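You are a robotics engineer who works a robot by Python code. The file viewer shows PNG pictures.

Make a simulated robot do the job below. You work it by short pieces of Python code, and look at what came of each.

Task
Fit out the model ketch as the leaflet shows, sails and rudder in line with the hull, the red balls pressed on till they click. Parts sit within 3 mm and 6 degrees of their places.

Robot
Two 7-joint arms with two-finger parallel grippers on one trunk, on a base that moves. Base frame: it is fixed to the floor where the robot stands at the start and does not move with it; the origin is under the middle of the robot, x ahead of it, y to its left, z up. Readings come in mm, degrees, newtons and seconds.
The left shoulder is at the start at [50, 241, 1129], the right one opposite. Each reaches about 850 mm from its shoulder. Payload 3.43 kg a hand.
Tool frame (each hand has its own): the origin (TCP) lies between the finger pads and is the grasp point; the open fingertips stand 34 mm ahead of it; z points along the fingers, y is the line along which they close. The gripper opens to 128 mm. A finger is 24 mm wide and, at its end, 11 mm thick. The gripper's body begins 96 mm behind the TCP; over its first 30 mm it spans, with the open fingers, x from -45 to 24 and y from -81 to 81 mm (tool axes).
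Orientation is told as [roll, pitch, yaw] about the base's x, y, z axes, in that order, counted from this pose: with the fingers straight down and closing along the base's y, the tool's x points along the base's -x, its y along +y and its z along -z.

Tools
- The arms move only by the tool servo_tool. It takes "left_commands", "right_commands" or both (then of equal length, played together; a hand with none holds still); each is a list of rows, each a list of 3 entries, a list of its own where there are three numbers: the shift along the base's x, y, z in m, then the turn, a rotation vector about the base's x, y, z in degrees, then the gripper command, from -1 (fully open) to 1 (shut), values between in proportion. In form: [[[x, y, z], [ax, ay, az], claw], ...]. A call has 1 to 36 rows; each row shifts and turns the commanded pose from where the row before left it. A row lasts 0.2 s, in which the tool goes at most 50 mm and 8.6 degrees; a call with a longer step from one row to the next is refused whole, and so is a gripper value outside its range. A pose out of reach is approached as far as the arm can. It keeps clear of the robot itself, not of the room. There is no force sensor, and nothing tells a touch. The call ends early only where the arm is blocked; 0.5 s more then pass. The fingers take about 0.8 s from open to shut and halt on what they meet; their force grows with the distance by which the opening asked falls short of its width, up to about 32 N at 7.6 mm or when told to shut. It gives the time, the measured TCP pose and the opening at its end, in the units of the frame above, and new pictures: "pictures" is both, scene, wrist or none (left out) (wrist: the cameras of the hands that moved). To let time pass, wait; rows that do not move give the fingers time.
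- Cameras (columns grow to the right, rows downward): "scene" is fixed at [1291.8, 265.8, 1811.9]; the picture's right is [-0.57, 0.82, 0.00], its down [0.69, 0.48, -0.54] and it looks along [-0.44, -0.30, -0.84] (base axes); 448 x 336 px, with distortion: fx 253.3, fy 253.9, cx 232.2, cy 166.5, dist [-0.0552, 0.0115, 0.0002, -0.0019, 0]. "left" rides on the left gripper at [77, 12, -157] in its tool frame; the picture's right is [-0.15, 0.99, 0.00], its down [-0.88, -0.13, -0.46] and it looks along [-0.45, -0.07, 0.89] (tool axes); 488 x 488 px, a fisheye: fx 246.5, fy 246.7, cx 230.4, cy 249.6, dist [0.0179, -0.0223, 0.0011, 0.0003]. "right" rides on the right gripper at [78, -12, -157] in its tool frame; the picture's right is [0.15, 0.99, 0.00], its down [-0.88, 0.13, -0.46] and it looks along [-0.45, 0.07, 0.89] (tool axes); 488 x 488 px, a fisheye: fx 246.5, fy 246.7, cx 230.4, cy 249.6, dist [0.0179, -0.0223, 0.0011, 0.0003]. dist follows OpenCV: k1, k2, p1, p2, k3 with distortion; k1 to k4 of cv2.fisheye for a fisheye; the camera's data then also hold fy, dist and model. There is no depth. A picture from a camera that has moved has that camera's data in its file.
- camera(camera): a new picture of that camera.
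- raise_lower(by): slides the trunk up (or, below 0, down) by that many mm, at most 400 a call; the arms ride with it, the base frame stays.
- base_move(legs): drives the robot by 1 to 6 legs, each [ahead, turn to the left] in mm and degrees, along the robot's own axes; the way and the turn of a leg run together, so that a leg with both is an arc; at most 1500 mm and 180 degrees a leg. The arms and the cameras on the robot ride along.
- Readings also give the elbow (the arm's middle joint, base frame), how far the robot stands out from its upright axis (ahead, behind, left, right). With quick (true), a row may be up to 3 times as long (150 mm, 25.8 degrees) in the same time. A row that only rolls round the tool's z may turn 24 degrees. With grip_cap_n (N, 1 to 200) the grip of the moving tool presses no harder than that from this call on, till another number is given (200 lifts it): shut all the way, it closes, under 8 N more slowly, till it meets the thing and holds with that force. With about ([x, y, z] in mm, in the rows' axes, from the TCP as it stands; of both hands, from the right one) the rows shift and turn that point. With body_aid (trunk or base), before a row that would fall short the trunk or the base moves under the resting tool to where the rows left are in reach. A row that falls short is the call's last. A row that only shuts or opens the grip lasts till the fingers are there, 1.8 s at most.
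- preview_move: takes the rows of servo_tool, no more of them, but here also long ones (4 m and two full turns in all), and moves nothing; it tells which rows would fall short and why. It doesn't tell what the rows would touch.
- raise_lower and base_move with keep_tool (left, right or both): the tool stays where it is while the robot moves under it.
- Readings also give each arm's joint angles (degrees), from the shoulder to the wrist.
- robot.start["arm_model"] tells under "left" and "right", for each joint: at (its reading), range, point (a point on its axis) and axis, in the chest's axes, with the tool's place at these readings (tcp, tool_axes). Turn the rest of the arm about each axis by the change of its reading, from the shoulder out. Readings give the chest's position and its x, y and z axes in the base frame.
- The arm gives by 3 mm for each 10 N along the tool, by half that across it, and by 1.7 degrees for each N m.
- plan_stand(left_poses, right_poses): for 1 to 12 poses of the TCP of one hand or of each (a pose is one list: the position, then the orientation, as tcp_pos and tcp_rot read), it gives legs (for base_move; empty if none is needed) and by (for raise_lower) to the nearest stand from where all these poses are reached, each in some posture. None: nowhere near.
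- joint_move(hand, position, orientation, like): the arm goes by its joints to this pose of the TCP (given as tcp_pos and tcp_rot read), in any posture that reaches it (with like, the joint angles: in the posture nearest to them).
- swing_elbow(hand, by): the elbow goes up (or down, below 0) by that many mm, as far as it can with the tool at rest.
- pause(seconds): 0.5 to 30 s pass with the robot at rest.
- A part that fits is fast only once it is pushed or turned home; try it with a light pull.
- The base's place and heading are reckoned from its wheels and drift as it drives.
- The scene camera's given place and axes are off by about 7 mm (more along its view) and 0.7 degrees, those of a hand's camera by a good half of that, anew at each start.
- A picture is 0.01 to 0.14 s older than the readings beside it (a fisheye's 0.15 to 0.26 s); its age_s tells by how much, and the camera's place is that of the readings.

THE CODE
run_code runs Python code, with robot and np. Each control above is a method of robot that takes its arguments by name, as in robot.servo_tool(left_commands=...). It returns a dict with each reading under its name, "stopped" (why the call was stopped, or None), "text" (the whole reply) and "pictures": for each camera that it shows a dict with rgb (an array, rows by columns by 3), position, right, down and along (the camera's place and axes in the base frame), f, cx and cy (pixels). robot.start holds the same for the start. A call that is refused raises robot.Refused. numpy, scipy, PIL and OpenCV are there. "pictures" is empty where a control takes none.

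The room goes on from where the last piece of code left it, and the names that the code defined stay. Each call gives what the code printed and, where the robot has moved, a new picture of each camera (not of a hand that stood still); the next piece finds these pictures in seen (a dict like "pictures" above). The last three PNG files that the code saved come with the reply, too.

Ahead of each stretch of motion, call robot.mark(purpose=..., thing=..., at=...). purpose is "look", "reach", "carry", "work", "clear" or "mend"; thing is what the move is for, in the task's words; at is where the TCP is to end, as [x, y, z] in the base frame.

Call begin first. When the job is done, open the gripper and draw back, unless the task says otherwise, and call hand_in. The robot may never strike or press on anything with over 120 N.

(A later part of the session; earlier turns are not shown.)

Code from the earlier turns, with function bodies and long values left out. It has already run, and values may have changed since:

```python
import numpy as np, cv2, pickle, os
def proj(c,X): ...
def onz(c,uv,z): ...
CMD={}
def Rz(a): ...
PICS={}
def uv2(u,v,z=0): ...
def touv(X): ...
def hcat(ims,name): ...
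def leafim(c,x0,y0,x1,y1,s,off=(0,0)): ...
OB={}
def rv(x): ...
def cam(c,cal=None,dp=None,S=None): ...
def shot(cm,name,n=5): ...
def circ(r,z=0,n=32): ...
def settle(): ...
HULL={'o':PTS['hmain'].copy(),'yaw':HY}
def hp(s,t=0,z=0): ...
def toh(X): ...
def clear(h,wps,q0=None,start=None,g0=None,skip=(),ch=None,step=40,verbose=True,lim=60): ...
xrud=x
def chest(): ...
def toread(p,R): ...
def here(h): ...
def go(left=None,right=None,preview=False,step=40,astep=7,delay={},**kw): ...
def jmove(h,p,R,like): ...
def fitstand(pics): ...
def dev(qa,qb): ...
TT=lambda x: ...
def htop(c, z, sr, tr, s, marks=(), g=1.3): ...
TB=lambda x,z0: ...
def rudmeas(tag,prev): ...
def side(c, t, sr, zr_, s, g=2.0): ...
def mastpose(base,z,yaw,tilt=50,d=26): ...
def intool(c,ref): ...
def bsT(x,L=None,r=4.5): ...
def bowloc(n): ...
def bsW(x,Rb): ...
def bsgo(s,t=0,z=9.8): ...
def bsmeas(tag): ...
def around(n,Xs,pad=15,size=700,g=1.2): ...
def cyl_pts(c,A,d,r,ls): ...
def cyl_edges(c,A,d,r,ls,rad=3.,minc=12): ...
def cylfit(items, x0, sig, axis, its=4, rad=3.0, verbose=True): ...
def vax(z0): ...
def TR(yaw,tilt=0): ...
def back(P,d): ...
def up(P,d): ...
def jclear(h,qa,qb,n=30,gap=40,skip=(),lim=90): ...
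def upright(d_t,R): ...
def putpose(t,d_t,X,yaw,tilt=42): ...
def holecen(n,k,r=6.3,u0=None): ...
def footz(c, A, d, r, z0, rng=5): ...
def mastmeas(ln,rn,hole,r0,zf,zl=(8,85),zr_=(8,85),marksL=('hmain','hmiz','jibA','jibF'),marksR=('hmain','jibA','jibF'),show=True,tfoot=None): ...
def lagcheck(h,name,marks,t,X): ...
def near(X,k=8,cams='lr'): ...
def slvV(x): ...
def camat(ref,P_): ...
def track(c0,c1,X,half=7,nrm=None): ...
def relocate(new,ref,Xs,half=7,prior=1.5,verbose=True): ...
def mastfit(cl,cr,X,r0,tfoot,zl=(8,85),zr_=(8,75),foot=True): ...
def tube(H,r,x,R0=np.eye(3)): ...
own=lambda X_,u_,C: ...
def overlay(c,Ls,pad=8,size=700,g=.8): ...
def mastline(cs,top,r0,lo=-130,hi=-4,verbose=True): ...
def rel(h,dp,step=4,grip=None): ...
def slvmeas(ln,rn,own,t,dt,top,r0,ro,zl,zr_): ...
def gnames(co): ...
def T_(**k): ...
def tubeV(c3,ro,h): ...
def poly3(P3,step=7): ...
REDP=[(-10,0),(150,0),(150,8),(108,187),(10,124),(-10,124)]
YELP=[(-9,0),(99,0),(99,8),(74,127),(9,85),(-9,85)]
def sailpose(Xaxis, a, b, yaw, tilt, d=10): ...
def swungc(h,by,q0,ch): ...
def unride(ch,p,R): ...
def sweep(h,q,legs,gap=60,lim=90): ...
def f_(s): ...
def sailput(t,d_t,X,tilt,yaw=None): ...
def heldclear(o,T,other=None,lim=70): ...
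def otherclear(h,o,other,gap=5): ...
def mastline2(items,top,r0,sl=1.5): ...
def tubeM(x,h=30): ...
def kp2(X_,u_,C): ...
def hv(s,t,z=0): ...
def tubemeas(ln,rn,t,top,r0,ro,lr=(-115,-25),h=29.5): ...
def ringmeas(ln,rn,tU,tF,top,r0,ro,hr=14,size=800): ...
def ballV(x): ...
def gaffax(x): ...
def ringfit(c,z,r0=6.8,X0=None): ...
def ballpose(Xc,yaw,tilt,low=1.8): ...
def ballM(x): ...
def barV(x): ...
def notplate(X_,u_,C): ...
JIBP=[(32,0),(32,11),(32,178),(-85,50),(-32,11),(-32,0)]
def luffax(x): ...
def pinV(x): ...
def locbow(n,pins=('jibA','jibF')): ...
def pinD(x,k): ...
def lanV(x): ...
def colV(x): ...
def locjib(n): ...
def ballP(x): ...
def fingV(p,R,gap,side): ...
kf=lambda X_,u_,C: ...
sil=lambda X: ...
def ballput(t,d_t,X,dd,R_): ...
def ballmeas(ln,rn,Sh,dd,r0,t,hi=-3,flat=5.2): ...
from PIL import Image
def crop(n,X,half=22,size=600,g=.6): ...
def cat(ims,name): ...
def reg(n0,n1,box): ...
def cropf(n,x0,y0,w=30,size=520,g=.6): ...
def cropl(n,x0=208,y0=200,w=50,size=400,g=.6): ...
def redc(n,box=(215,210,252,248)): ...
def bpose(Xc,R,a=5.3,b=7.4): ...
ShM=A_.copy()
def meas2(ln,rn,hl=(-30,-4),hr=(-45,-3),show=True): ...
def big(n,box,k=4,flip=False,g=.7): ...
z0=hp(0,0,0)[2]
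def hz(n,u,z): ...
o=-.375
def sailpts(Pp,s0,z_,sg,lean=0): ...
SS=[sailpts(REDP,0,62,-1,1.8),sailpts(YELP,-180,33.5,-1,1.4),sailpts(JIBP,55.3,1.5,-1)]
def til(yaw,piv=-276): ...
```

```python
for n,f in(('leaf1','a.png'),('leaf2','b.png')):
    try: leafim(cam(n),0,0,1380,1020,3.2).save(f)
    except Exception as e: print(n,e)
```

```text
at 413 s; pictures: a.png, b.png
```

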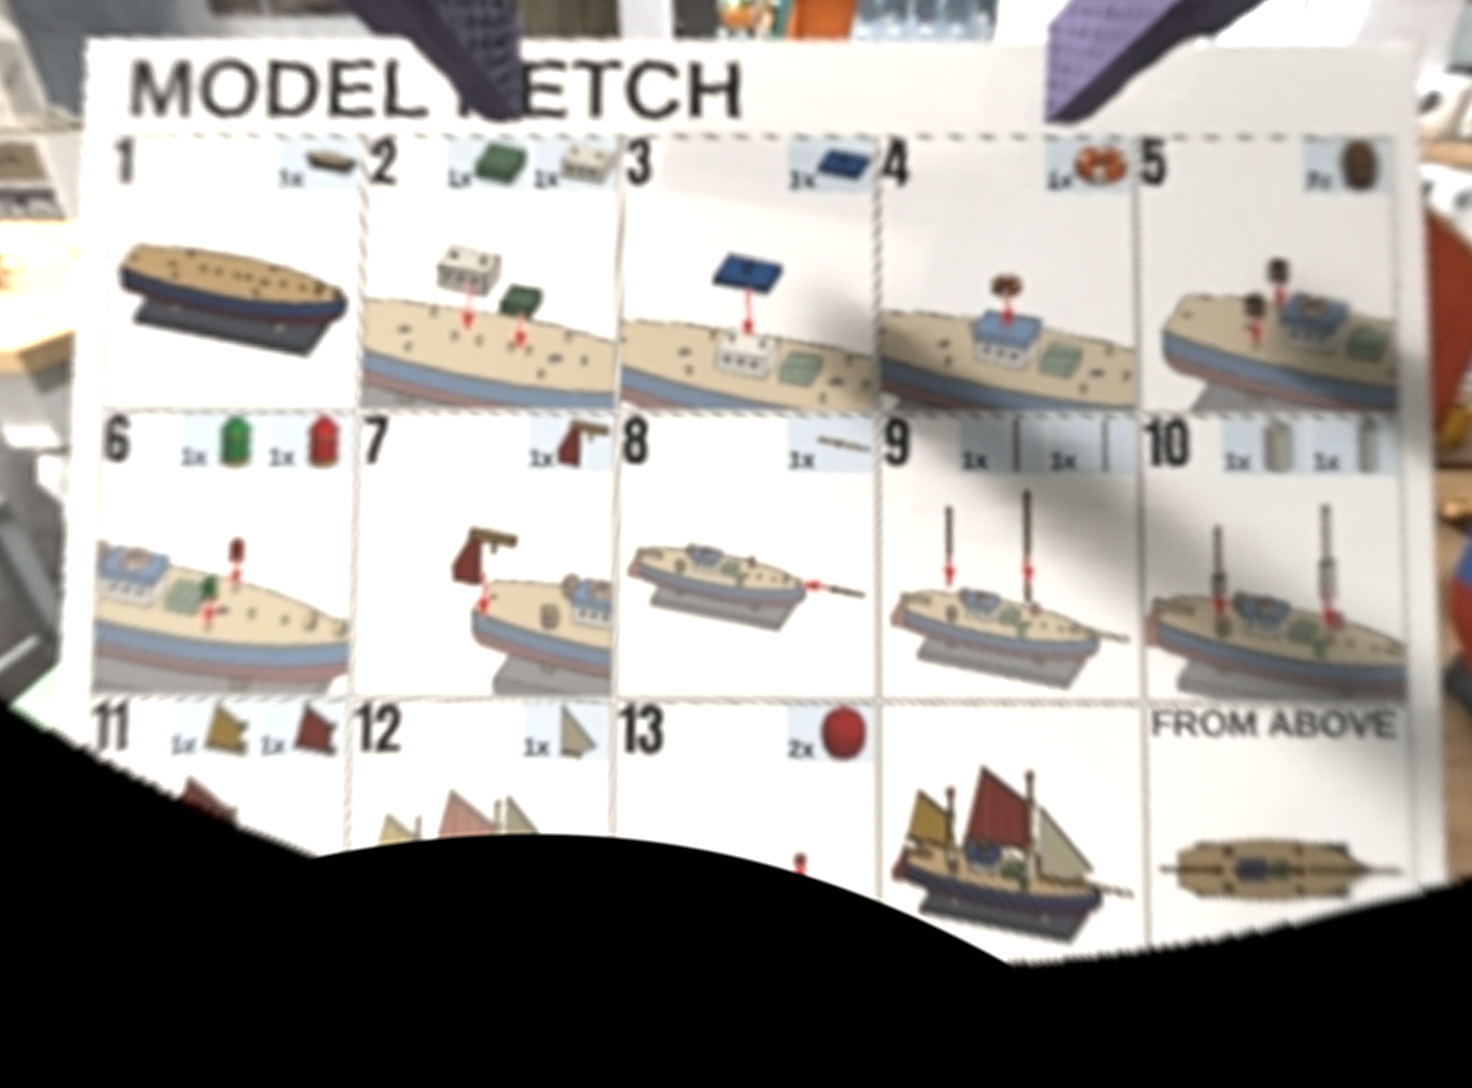

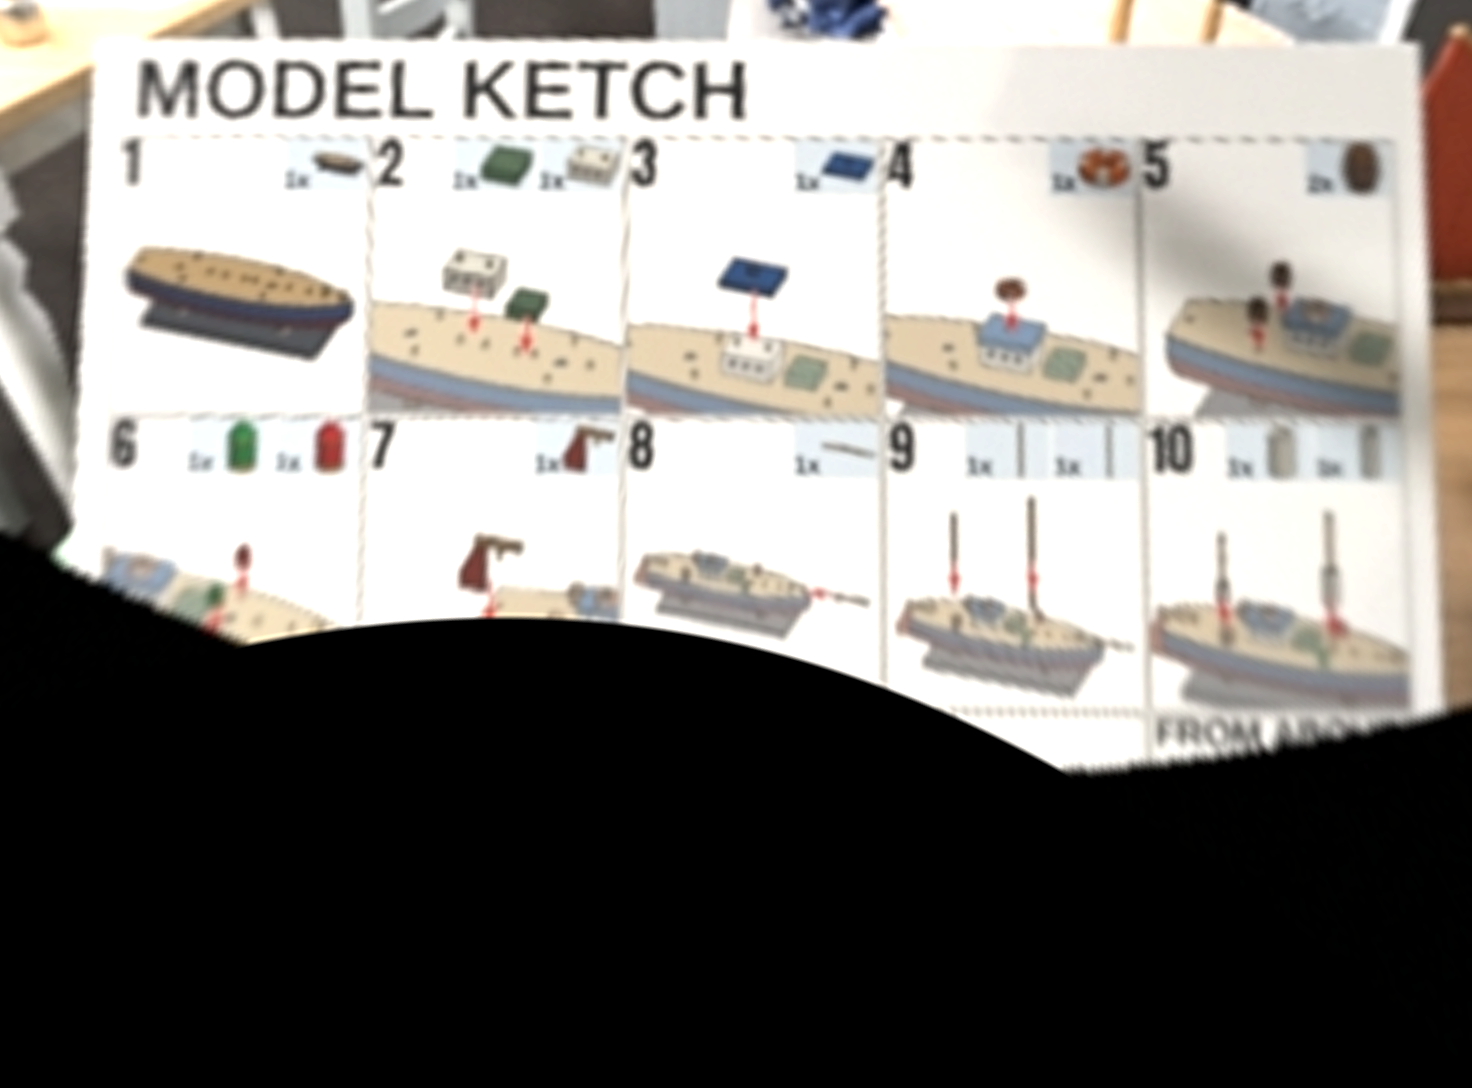

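```python
OB['ball2']=ShM+[0,0,10]+np.array([[x,y,z] for x in(-7,0,7) for y in(-7,0,7) for z in(-7,0,10)])
print(touv(CMD['left'][0]),touv(CMD['right'][0]))
WL=[(uv2(615,-200,1275),TR(-97,36),-.5,35),(uv2(660,-20,1265),TR(-102,34),-1,40)]
WR=[(uv2(800,-420,1160),TR(108,55),-1,25)]
o=clear('left',WL,lim=140); otherclear('left',o,'right',128)
o=clear('right',WR,lim=140)
go(left=WL,right=WR,preview=True)
c=camat('l127',WL[-1][:2]); print([proj(c,hp(*x)).round() for x in[(-300,0,0),(-180,0,170),(0,0,250),(0,0,0)]])
```

```text
[ 587.27 -287.39 1247.3 ] [ 740. -380. 1137.]
left 9 rows; end q [113.  28. -75.  98. 131. -81. -28.] elbow [ 587.  371. 1346.] maxerr 0.0 margins [ 49.  15.  66.  46.  33.  34. 144.] 
    {'main': (84, 'fing', 0), 'red': (85, 'fing', 1), 'ball2': (73, 'fing', 0)}
to right 114
right 5 rows; end q [ 110.   62. -114.   46.  153. -114. -107.] elbow [ 557. -512. 1278.] maxerr 11.2 margins [59. 69. 31. 44. 10.  1. 65.] 
    {'main': (113, 'upper', 4), 'red': (120, 'fing', 0), 'jib': (120, 'fing', 0), 'ball2': (102, 'upper', 4)}
hands apart (79, 0, 'upper', 0)
9 rows: right hand would fall short: row 9 (row 9: joint 5, 6 at its end (1 is at the shoulder); short by 7.0 mm and 1.0 degrees; no clear posture reaches the last pose from here; it does with the base 100.0 mm ahead and 0.0 to the left; it does with the tool turned by [1.0, -9.0, -12.0] degrees about the base axes; with body_aid the robot looks for a place from which the rows are in reach)
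[array([189.,  89.]), array([213., 194.]), array([244., 277.]), array([233., 189.])]
at 413 s; pictures: scene
```

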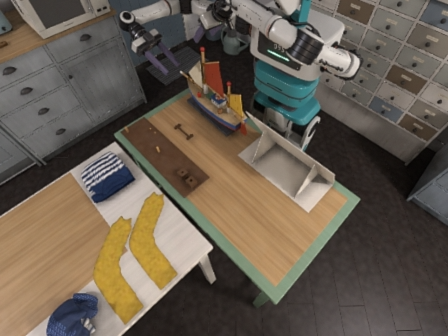

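```python
WR=[(uv2(775,-430,1150),TR(92,58),-1,25)]
o=clear('right',WR,lim=140)
if go(left=WL,right=WR,preview=True):
    robot.mark(purpose='clear',thing='hands away from the finished ketch',at=WL[-1][0].round().tolist())
    go(left=WL,right=WR)
    settle(); shot('left','l128',3); shot('right','r128',3); shot('scene','s128',3)
    cat([big('l128',(140,60,330,300),5,True),big('r128',(240,20,450,320),4,True)],'a.png')
    cat([big('s128',(110,30,370,250),5,g=.9)],'b.png')
```

```text
right 4 rows; end q [ 100.   77.  -95.   61.  148. -104.  -93.] elbow [ 493. -550. 1245.] maxerr 0.0 margins [69. 67. 49. 59. 15. 11. 79.] 
    {'main': (113, 'fing', 0), 'red': (117, 'fing', 0), 'jib': (117, 'fing', 0), 'ball2': (107, 'fing', 0)}
hands apart (80, 0, 'upper', 0)
9 rows: every row is in reach
left 9 rows at [ 645.1 -140.5 1265.9] err [-0.2 -0.6  0.9] [-0.2 -0.1  0. ] gap 127.8 q [113.  28. -75.  98. 131. -81. -28.] el [ 597.  367. 1342.]
right 9 rows at [ 682.7 -565.3 1149.1] err [-1.  -1.3 -0.9] [ 0.1 -0.3  0.2] gap 127.9 q [ 102.   77.  -97.   60.  148. -105.  -93.] el [ 485. -549. 1247.]
at 415 s; pictures: scene, right, left, a.png, b.png
```

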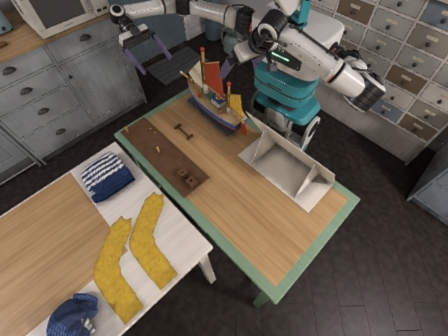

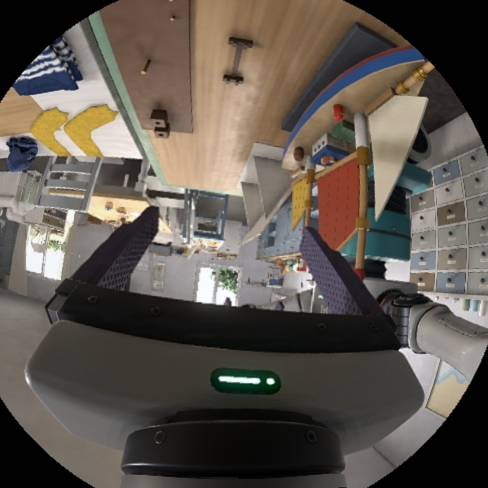

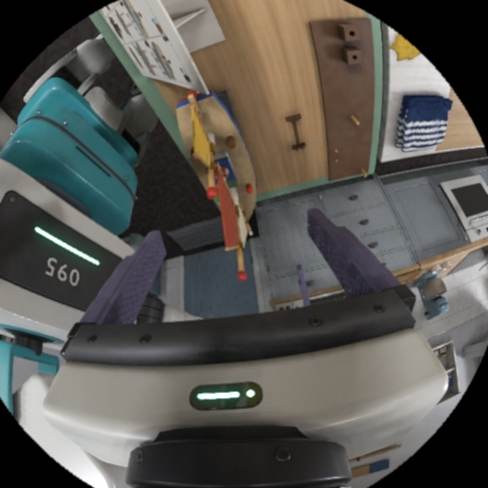

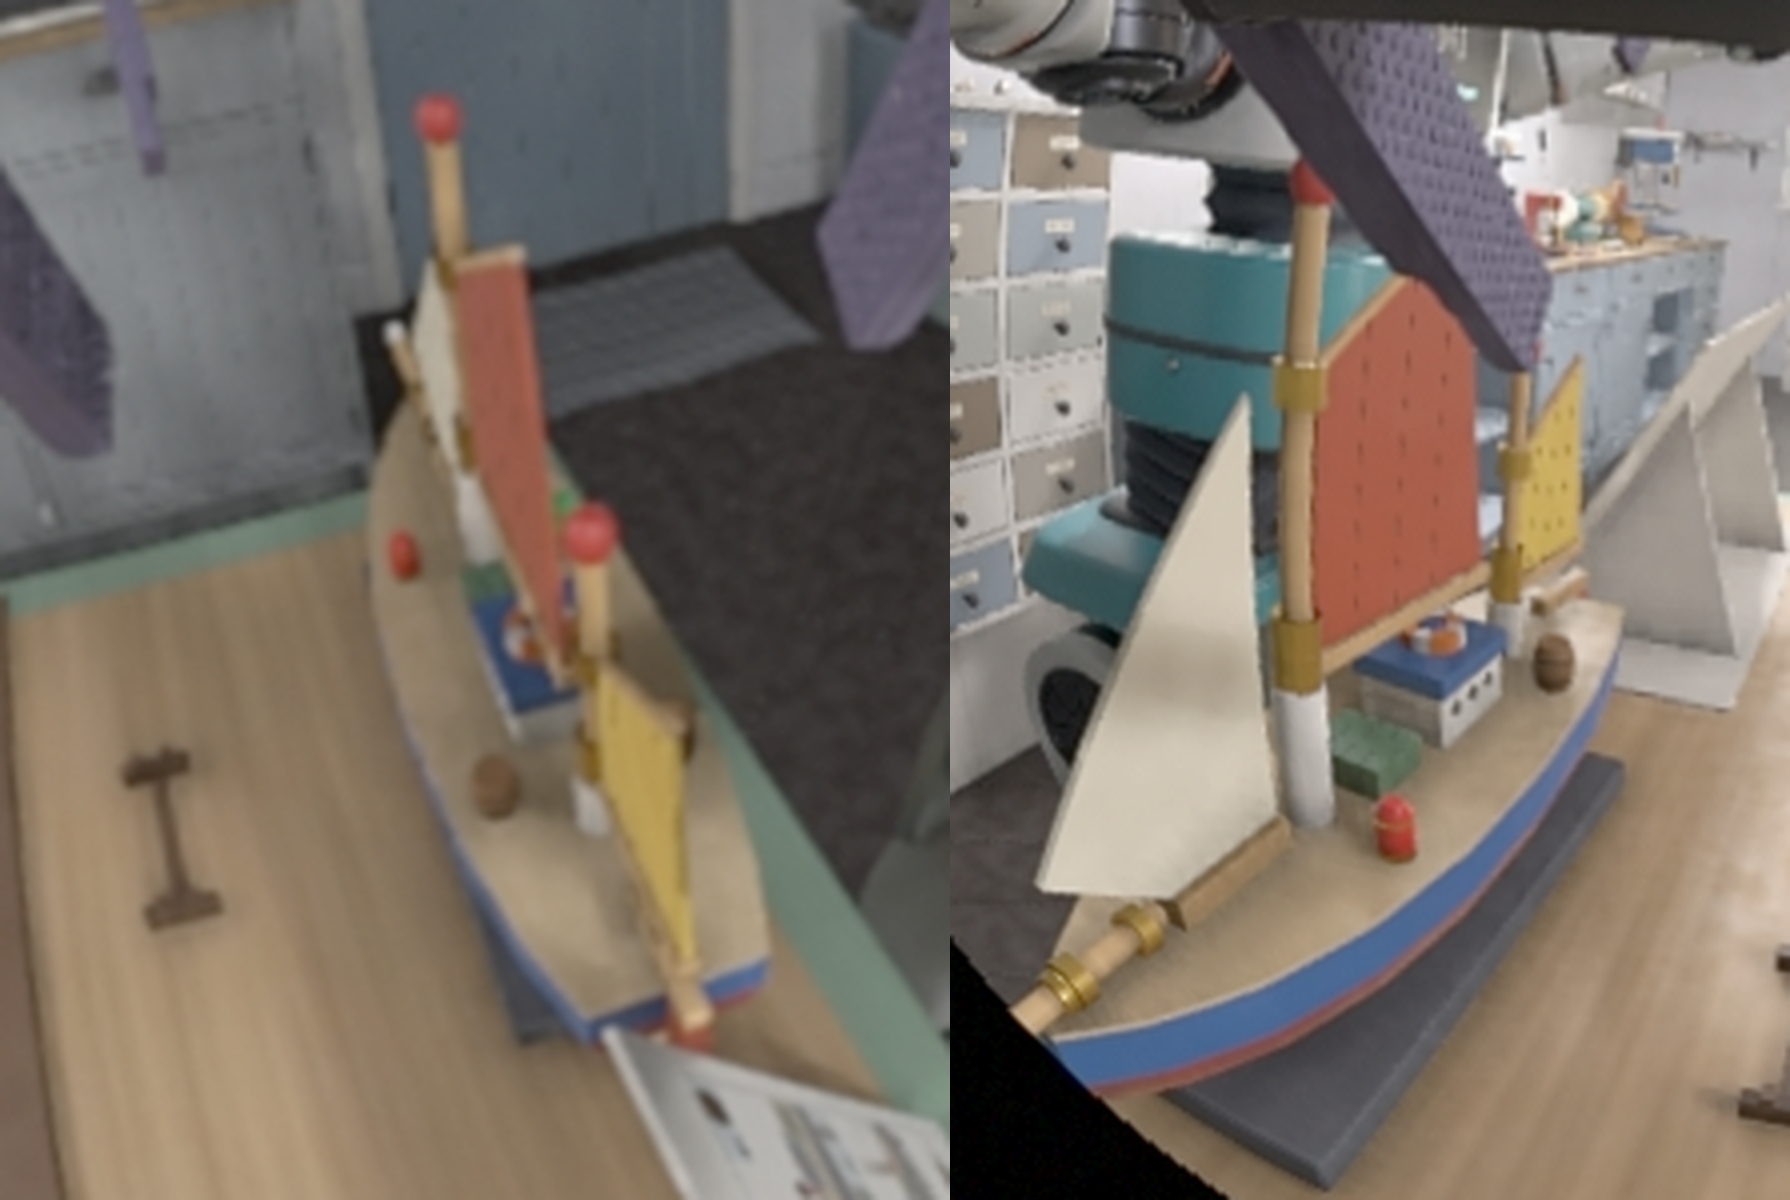

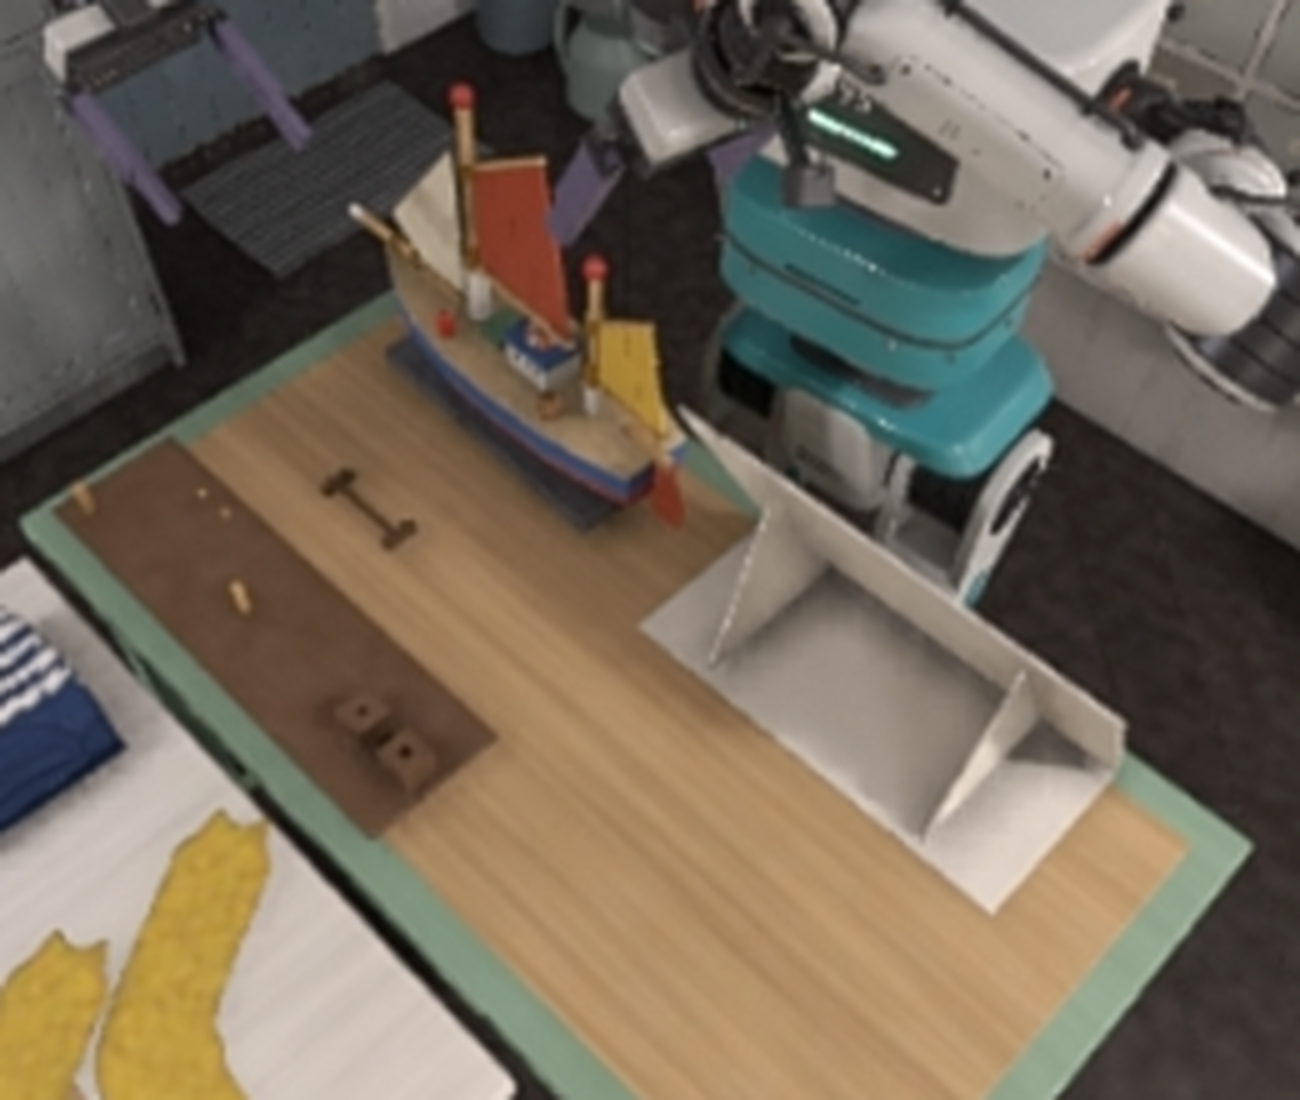

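```python
def tilbox(dz=0):
    C=np.array([(-286,6.7,1.2),(-226,6.7,1.2),(-226,-6.7,1.2),(-226,-6.7,12.5),(-226,6.7,12.5),(-226,6.7,1.2),(-226,6.7,12.5),(-286,6.7,12.5),(-286,6.7,1.2)],float)
    L=np.vstack([np.linspace(C[i],C[i+1],8) for i in range(len(C)-1)]); return np.array([hp(s,t,z+dz) for s,t,z in L])
slv=np.vstack([hp(-180,0,1.5)+circ(9),hp(-181,0,33.5)+circ(9)])
hcat([overlay(cam(n),[tilbox(),slv],size=750,pad=10,g=.7) for n in('r127','r128')],'a.png')
hcat([overlay(cam(n),[tilbox(),slv],size=600,pad=10,g=.7) for n in('r117','r109','l128')],'b.png')
```

```text
at 415 s; pictures: a.png, b.png
```

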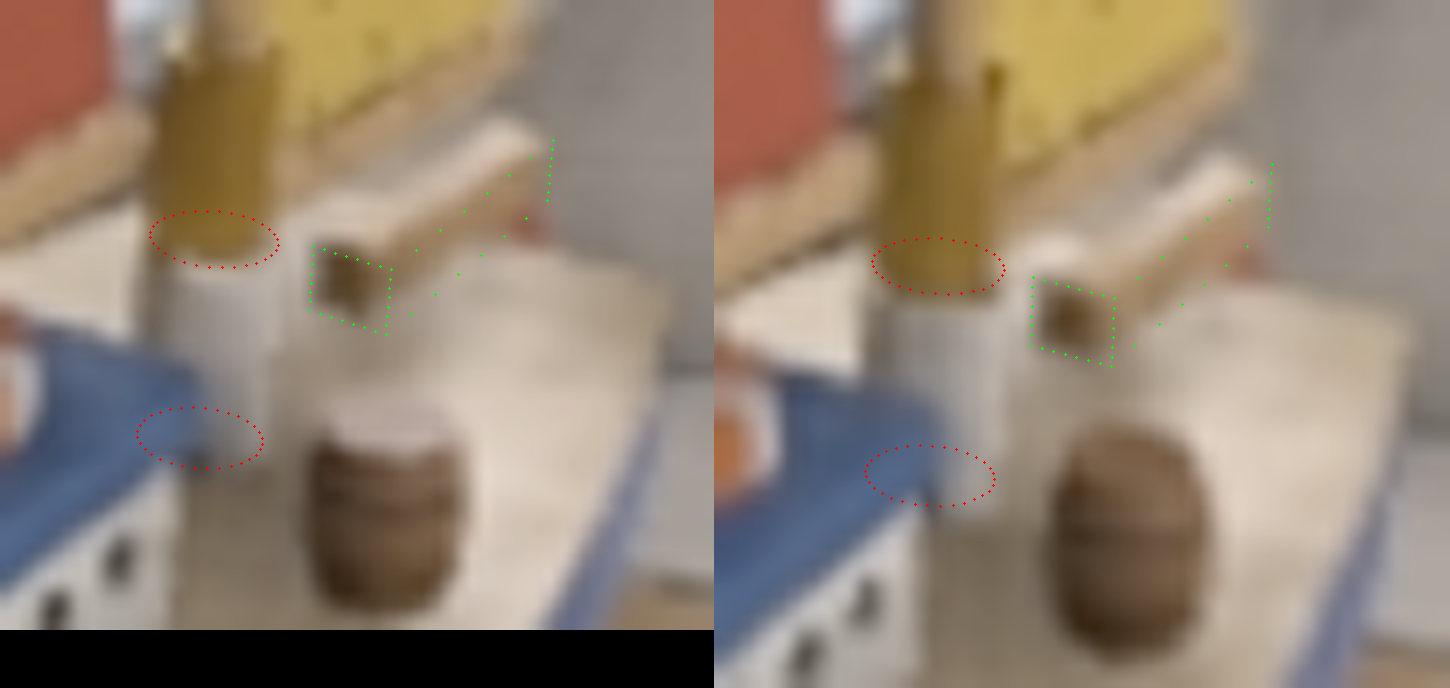

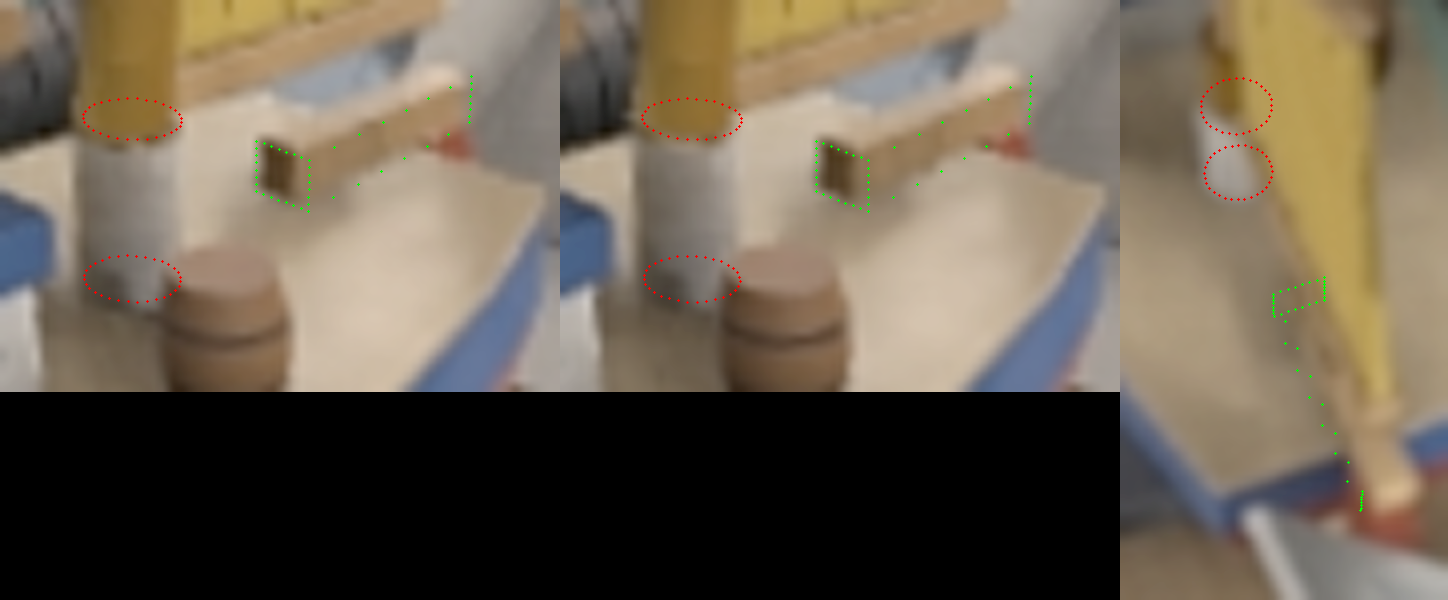

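```python
T0=hp(-255,0,7); L=[]
ks=list(PICS.keys()); ks=ks[ks.index('r39'):]
for n in ks:
    if n[0] not in 'lr': continue
    try: c=cam(n)
    except Exception: continue
    v=T0-c['position']; d=np.linalg.norm(v); ang=np.degrees(np.arccos(v@c['along']/d)); u=proj(c,T0)
    vh=Rz(-HULL['yaw'])@v/d
    if ang<56 and u[1]<300 and d<330: L.append((n,round(d),round(np.degrees(np.arcsin(-vh[2]))),round(np.degrees(np.arctan2(-vh[1],-vh[0]))),u.round().tolist()))
for l in L: print(l)
```

```text
('r39', 260, 75, -16, [157.0, 62.0])
('r40', 259, 75, -16, [158.0, 62.0])
('l40', 200, -14, -95, [225.0, 201.0])
('r41', 259, 75, -16, [158.0, 62.0])
('l41', 203, -16, -94, [228.0, 211.0])
('r42', 259, 75, -16, [158.0, 62.0])
('l42', 206, -20, -94, [231.0, 223.0])
('r43', 259, 75, -16, [158.0, 62.0])
('l60', 267, 53, 96, [154.0, 111.0])
('l61', 253, 51, 95, [151.0, 122.0])
('l62', 246, 49, 95, [150.0, 127.0])
('l63', 228, 46, 96, [147.0, 143.0])
('r67', 266, 31, 48, [171.0, 191.0])
('r68', 249, 24, 48, [164.0, 222.0])
('r69', 249, 24, 48, [164.0, 222.0])
('r83', 329, 66, 5, [231.0, 192.0])
at 415 s; pictures: none, as the robot has not moved
```

```python
def tb(dz=0,w=5,pitch=0):
    C=np.array([(-286,w,1.5),(-226,w,1.5),(-226,-w,1.5),(-226,-w,12.5),(-226,w,12.5),(-226,w,1.5),(-226,w,12.5),(-286,w,12.5),(-286,w,1.5)],float)
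    L=np.vstack([np.linspace(C[i],C[i+1],6) for i in range(len(C)-1)]); return np.array([hp(s,t,z+dz+(s+256)*np.radians(pitch)) for s,t,z in L])
hcat([overlay(cam(n),[tb()],size=620,pad=16,g=.7) for n in('r68','l63')],'a.png')
hcat([overlay(cam(n),[tb()],size=560,pad=22,g=.7) for n in('l40','l41','l42')],'b.png')
cat([crop('r68',T0,40,760,.8).rotate(180),crop('l63',T0,40,760,.8).rotate(180)],'c.png')
```

```text
at 415 s; pictures: a.png, b.png, c.png
```

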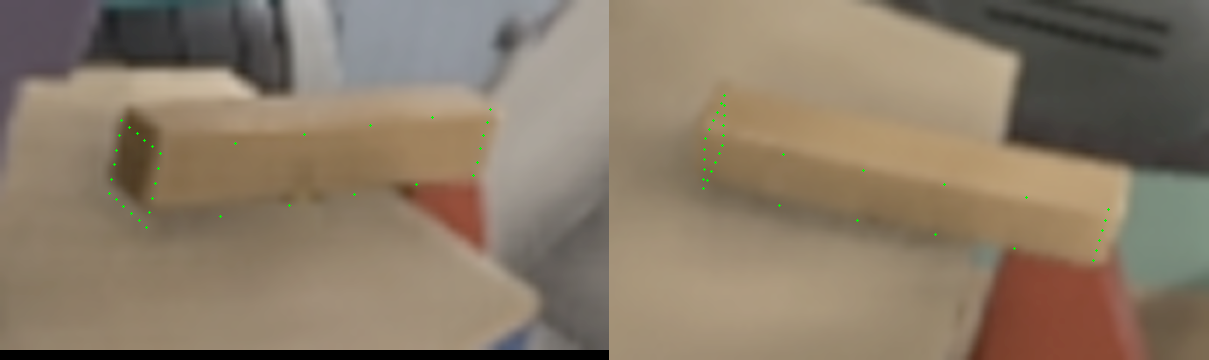

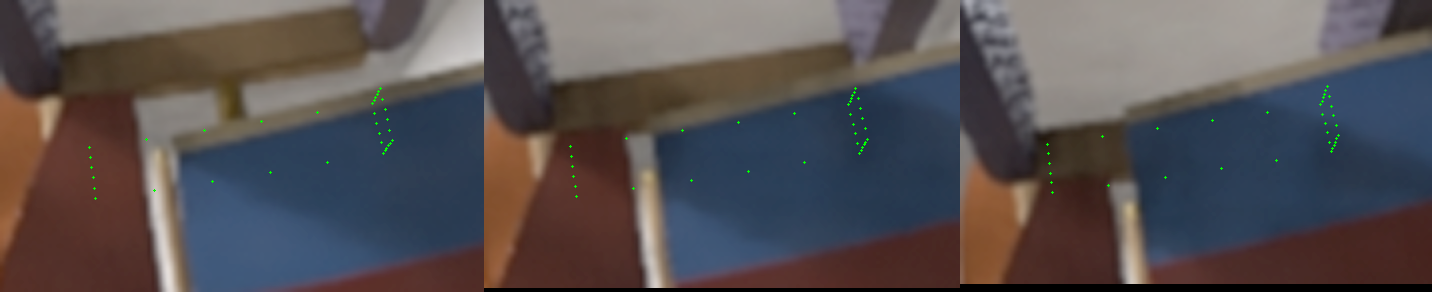

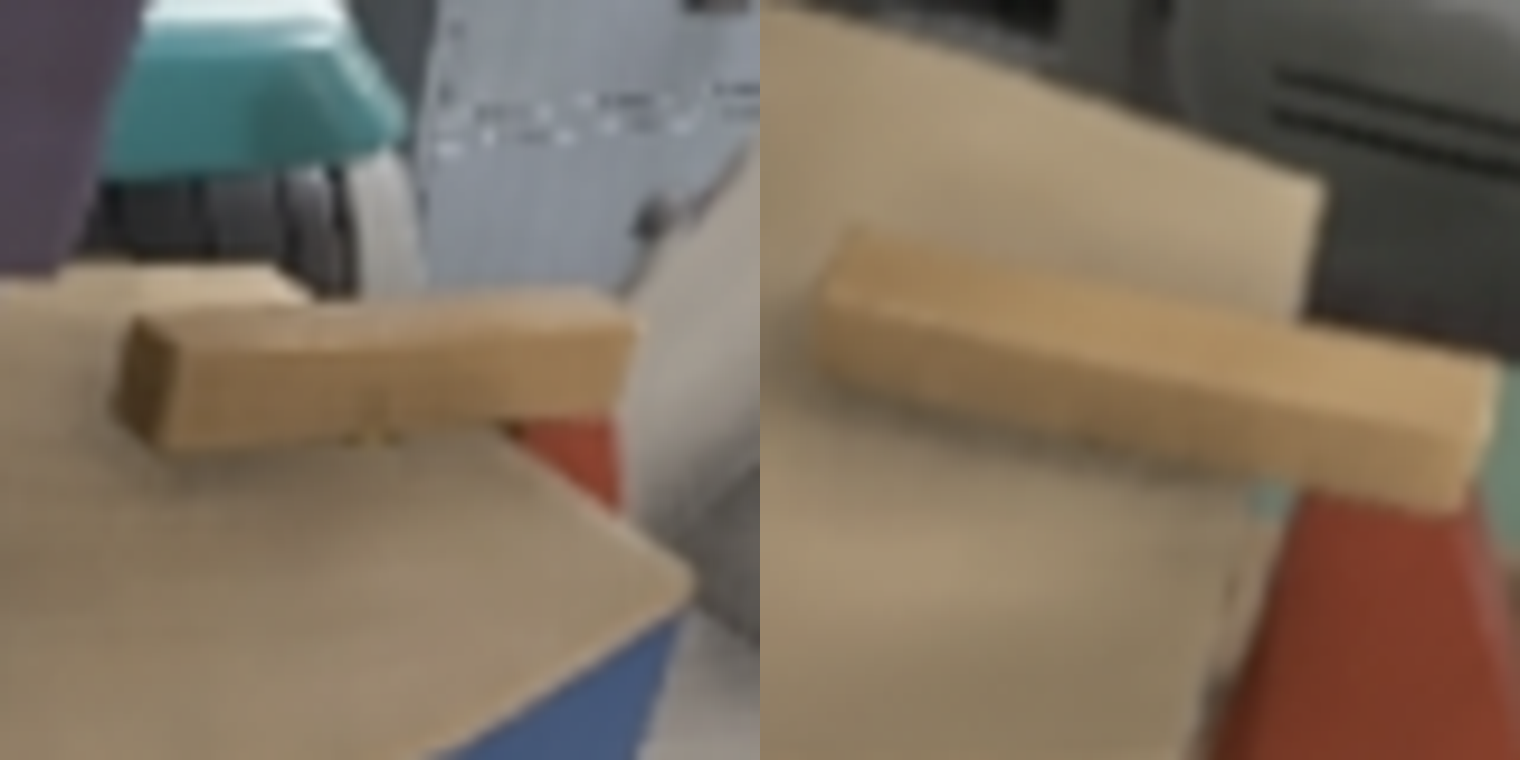

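```python
from PIL import ImageDraw
def gridcrop(n,X,half=45,k=10,g=.8):
    c=cam(n); u=np.array(proj(c,X)).ravel(); x0,y0=max(int(round(u[0]))-half,0),max(int(round(u[1]))-half,0)
    im=c['rgb'][y0:y0+2*half,x0:x0+2*half].astype(float); im=(255*(im/255)**g).clip(0,255).astype(np.uint8)
    I=Image.fromarray(im).resize((2*half*k,2*half*k),Image.BICUBIC); print(n,'origin',x0,y0); return I
cat([gridcrop('r68',hp(-258,0,3)),gridcrop('r69',hp(-258,0,3))],'a.png')
cat([gridcrop('l63',hp(-258,3,3),50,9),gridcrop('r83',hp(-258,0,3),45,10)],'b.png')
cat([gridcrop('r43',hp(-258,0,3),50,9),gridcrop('r117',hp(-250,0,3),30,15)],'c.png')
```

```text
r68 origin 117 174
r69 origin 117 174
l63 origin 95 87
r83 origin 185 148
r43 origin 108 11
r117 origin 284 142
at 415 s; pictures: a.png, b.png, c.png
```

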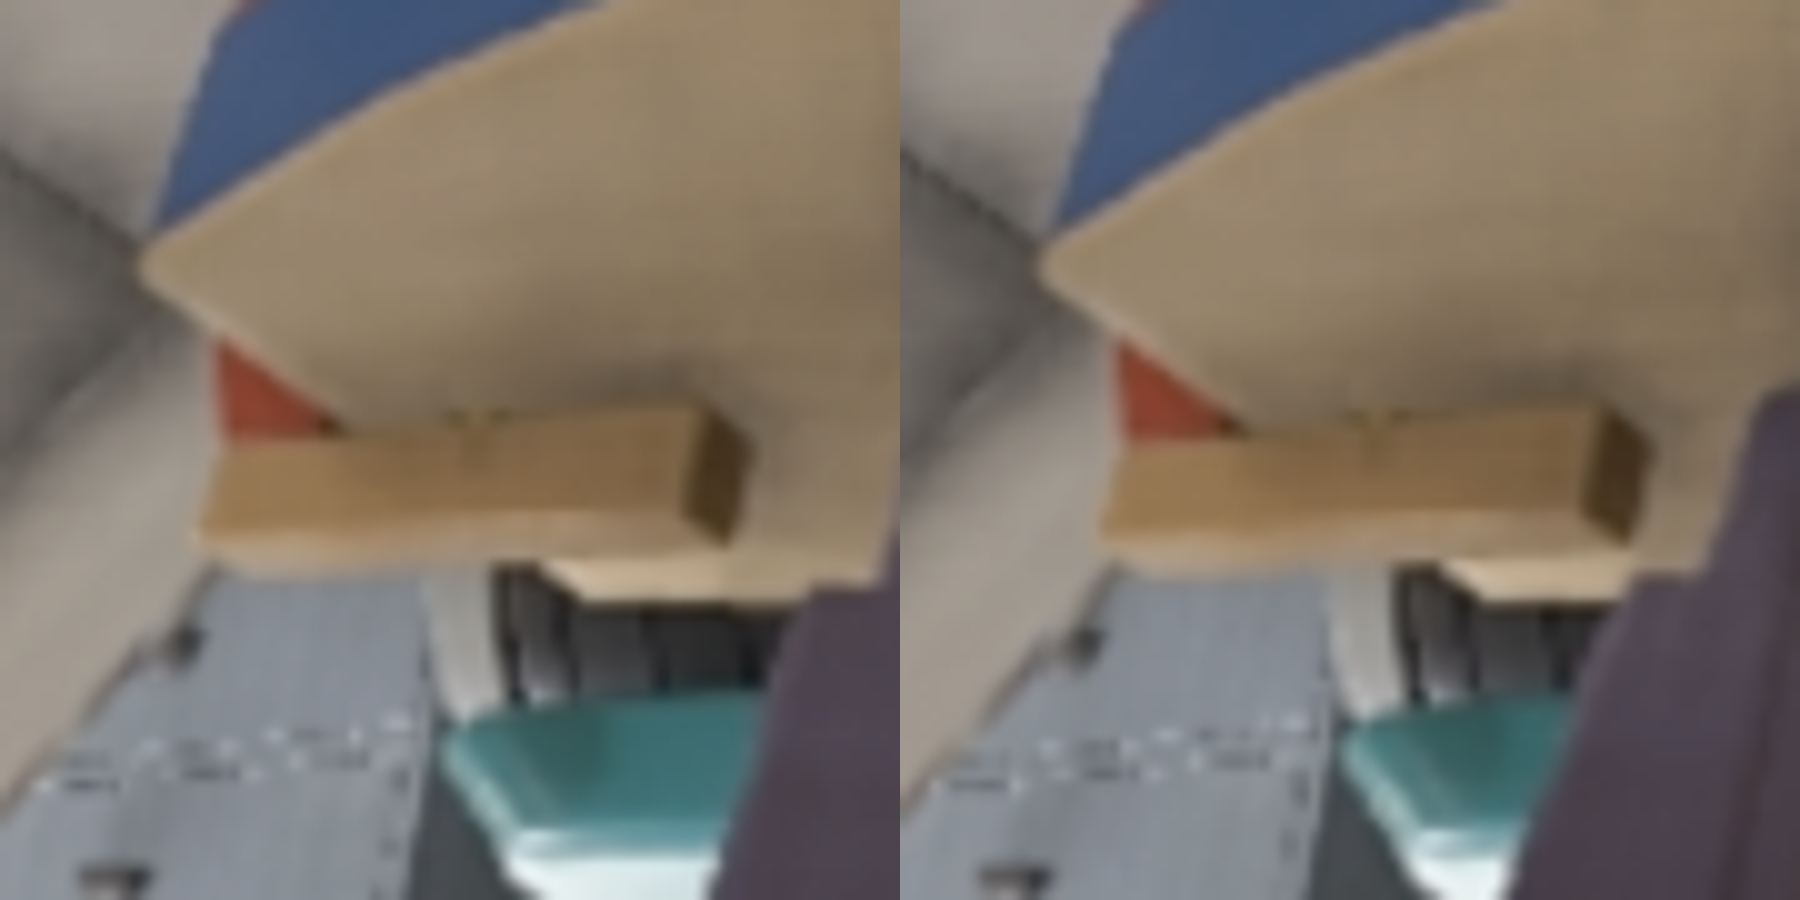

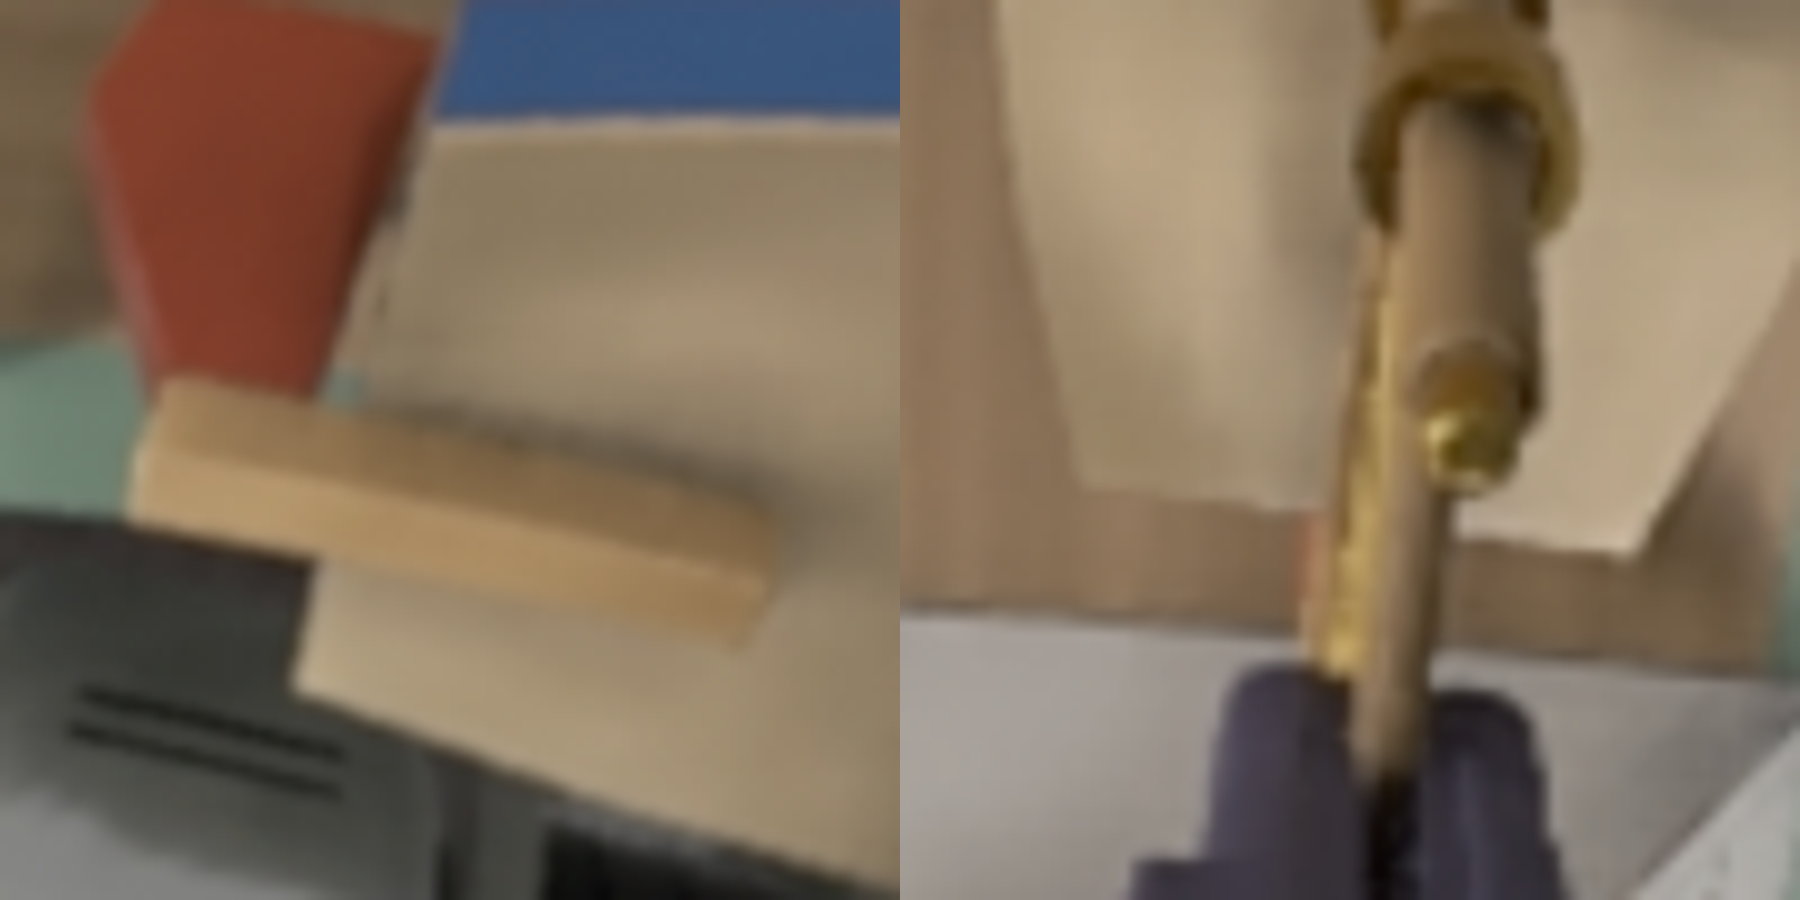

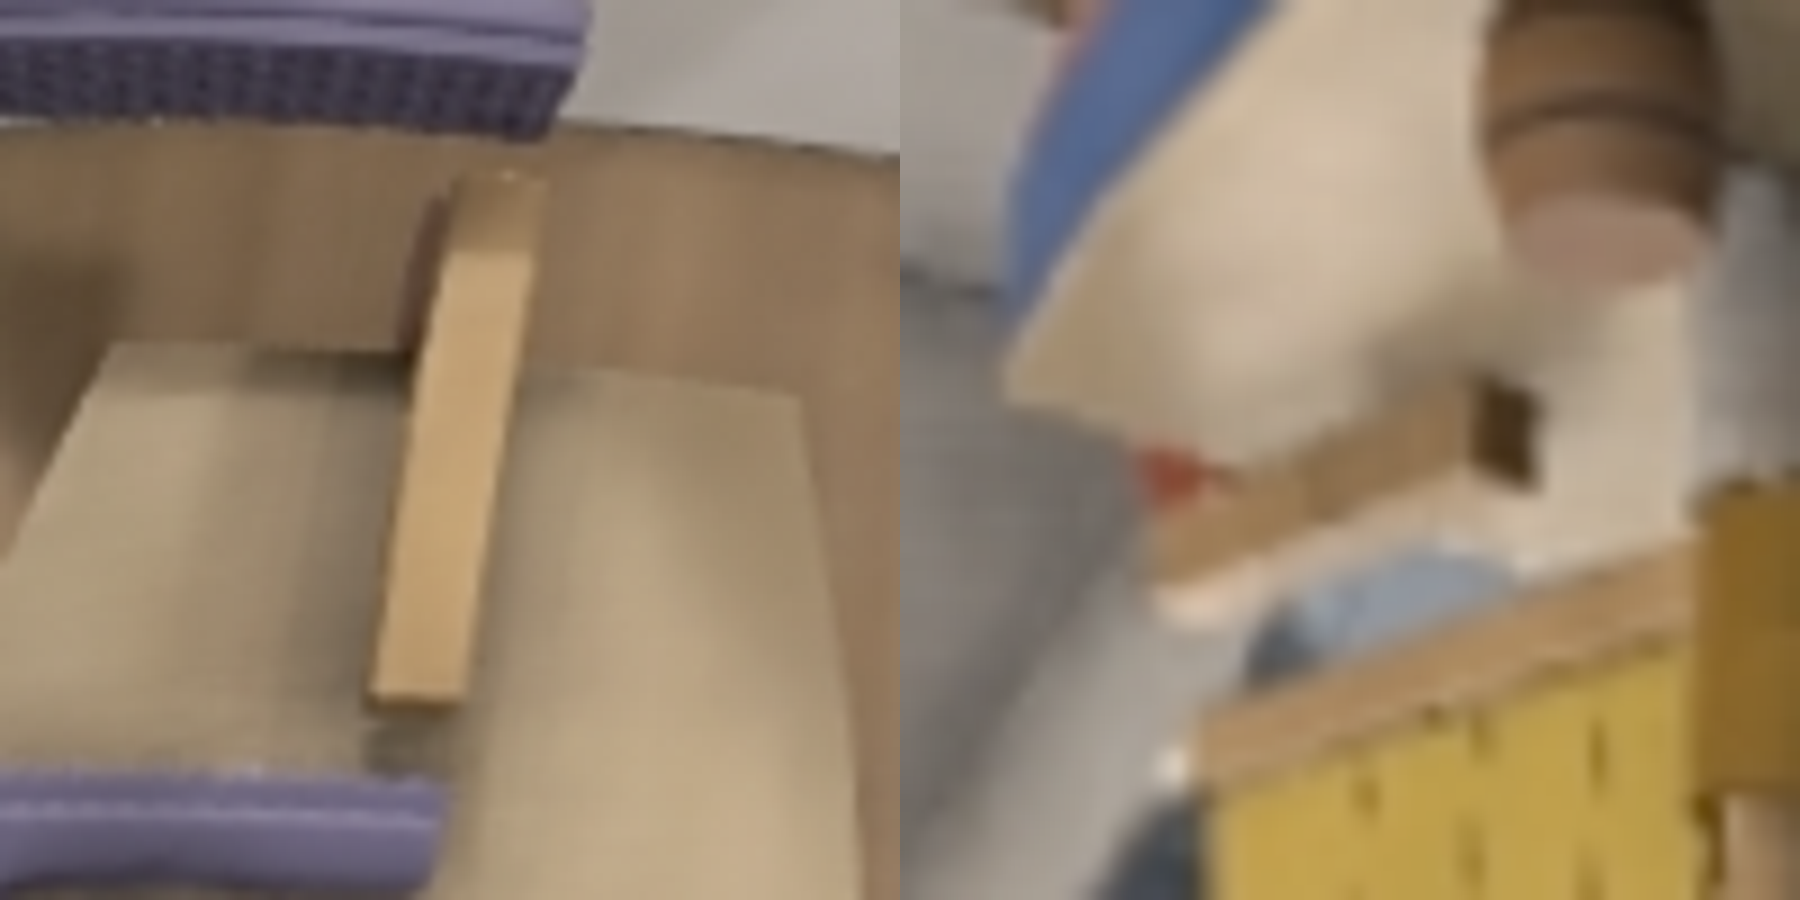

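```python
from scipy.optimize import least_squares
D_={'r68':((117,174),10,{'cp':(135,272),'cs':(585,604),'fbp':(703,402),'ftp':(683,513),'fts':(730,548),'fbs':(750,445),'abp':(222,443),'atp':(198,540),'ats':(245,578)}),
'l63':((95,87),9,{'cp':(430,140),'cs':(293,690),'abp':(165,378),'atp':(140,452),'ats':(128,522),'fts':(745,650),'ftp':(772,590),'fbp':(778,518)}),
'r43':((108,11),9,{'cs':(113,338),'cp':(800,398),'ats':(457,175),'atp':(547,180),'fts':(372,692),'ftp':(466,697)}),
'r117':((284,142),15,{'cp':(100,395),'fbp':(575,372),'ftp':(570,455),'fts':(632,492),'fbs':(640,400),'abp':(245,505),'atp':(250,590)})}
def mpt(x,k):
    sc,hw,s0,t0,zb,yaw,pit,rol,L,w,h=x[:11]
    if k[0]=='c': return hp(sc,hw if k[1]=='p' else -hw,1.5)
    v=np.array([L/2 if k[0]=='f' else -L/2,w/2 if k[2]=='p' else -w/2,h if k[1]=='t' else 0])
    v=rv(np.array([rol,-pit,yaw]))@v; return hp(s0+v[0],t0+v[1],zb+v[2])
def res_(x):
    r=[]
    for j,(n,(o,k,pts)) in enumerate(D_.items()):
        c=dict(cam(n)); c['position']=c['position']+x[11+3*j:14+3*j]
        for kk,u in pts.items(): r+=list((np.array(proj(c,mpt(x,kk))).ravel()-(np.array(o)+np.array(u)/k-.5))/.45)
        r+=list(x[11+3*j:14+3*j]/2.5)
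    return np.array(r)
s_=least_squares(res_,np.r_[-268,38,-256,0,2,0,0,0,60,10,12,np.zeros(12)]); cov=np.linalg.inv(s_.jac.T@s_.jac)
for n,v,e in zip('sc hw s0 t0 zb yaw pit rol L w h'.split(),s_.x,np.sqrt(np.diag(cov))): print(n,round(v,2),'+-',round(e,2))
print(np.sqrt((s_.fun**2).mean()), s_.x[11:].round(1))
hcat([overlay(cam(n),[np.array([mpt(s_.x,k)-s_.x[11+3*j:14+3*j] for k in 'cp cs fbp ftp fts fbs abp atp ats abs'.split()])],size=600,pad=8,g=.7) for j,n in enumerate(list(D_)[:3])],'a.png')
cat([gridcrop('l42',hp(-268,0,0),45,10),gridcrop('l41',hp(-268,0,0),45,10)],'b.png')
```

```text
sc -268.88 +- 1.44
hw 38.22 +- 0.29
s0 -256.68 +- 1.42
t0 -0.03 +- 0.36
zb 2.3 +- 0.39
yaw -0.04 +- 0.3
pit 3.38 +- 0.31
rol 0.03 +- 1.34
L 62.92 +- 0.45
w 9.22 +- 0.26
h 10.89 +- 0.29
0.6007441033851549 [-0.3  0.4 -0.5 -0.8  0.8 -1.2  0.4 -1.7  1.1  0.5  0.5  1.4]
l42 origin 200 168
l41 origin 198 155
at 415 s; pictures: a.png, b.png
```

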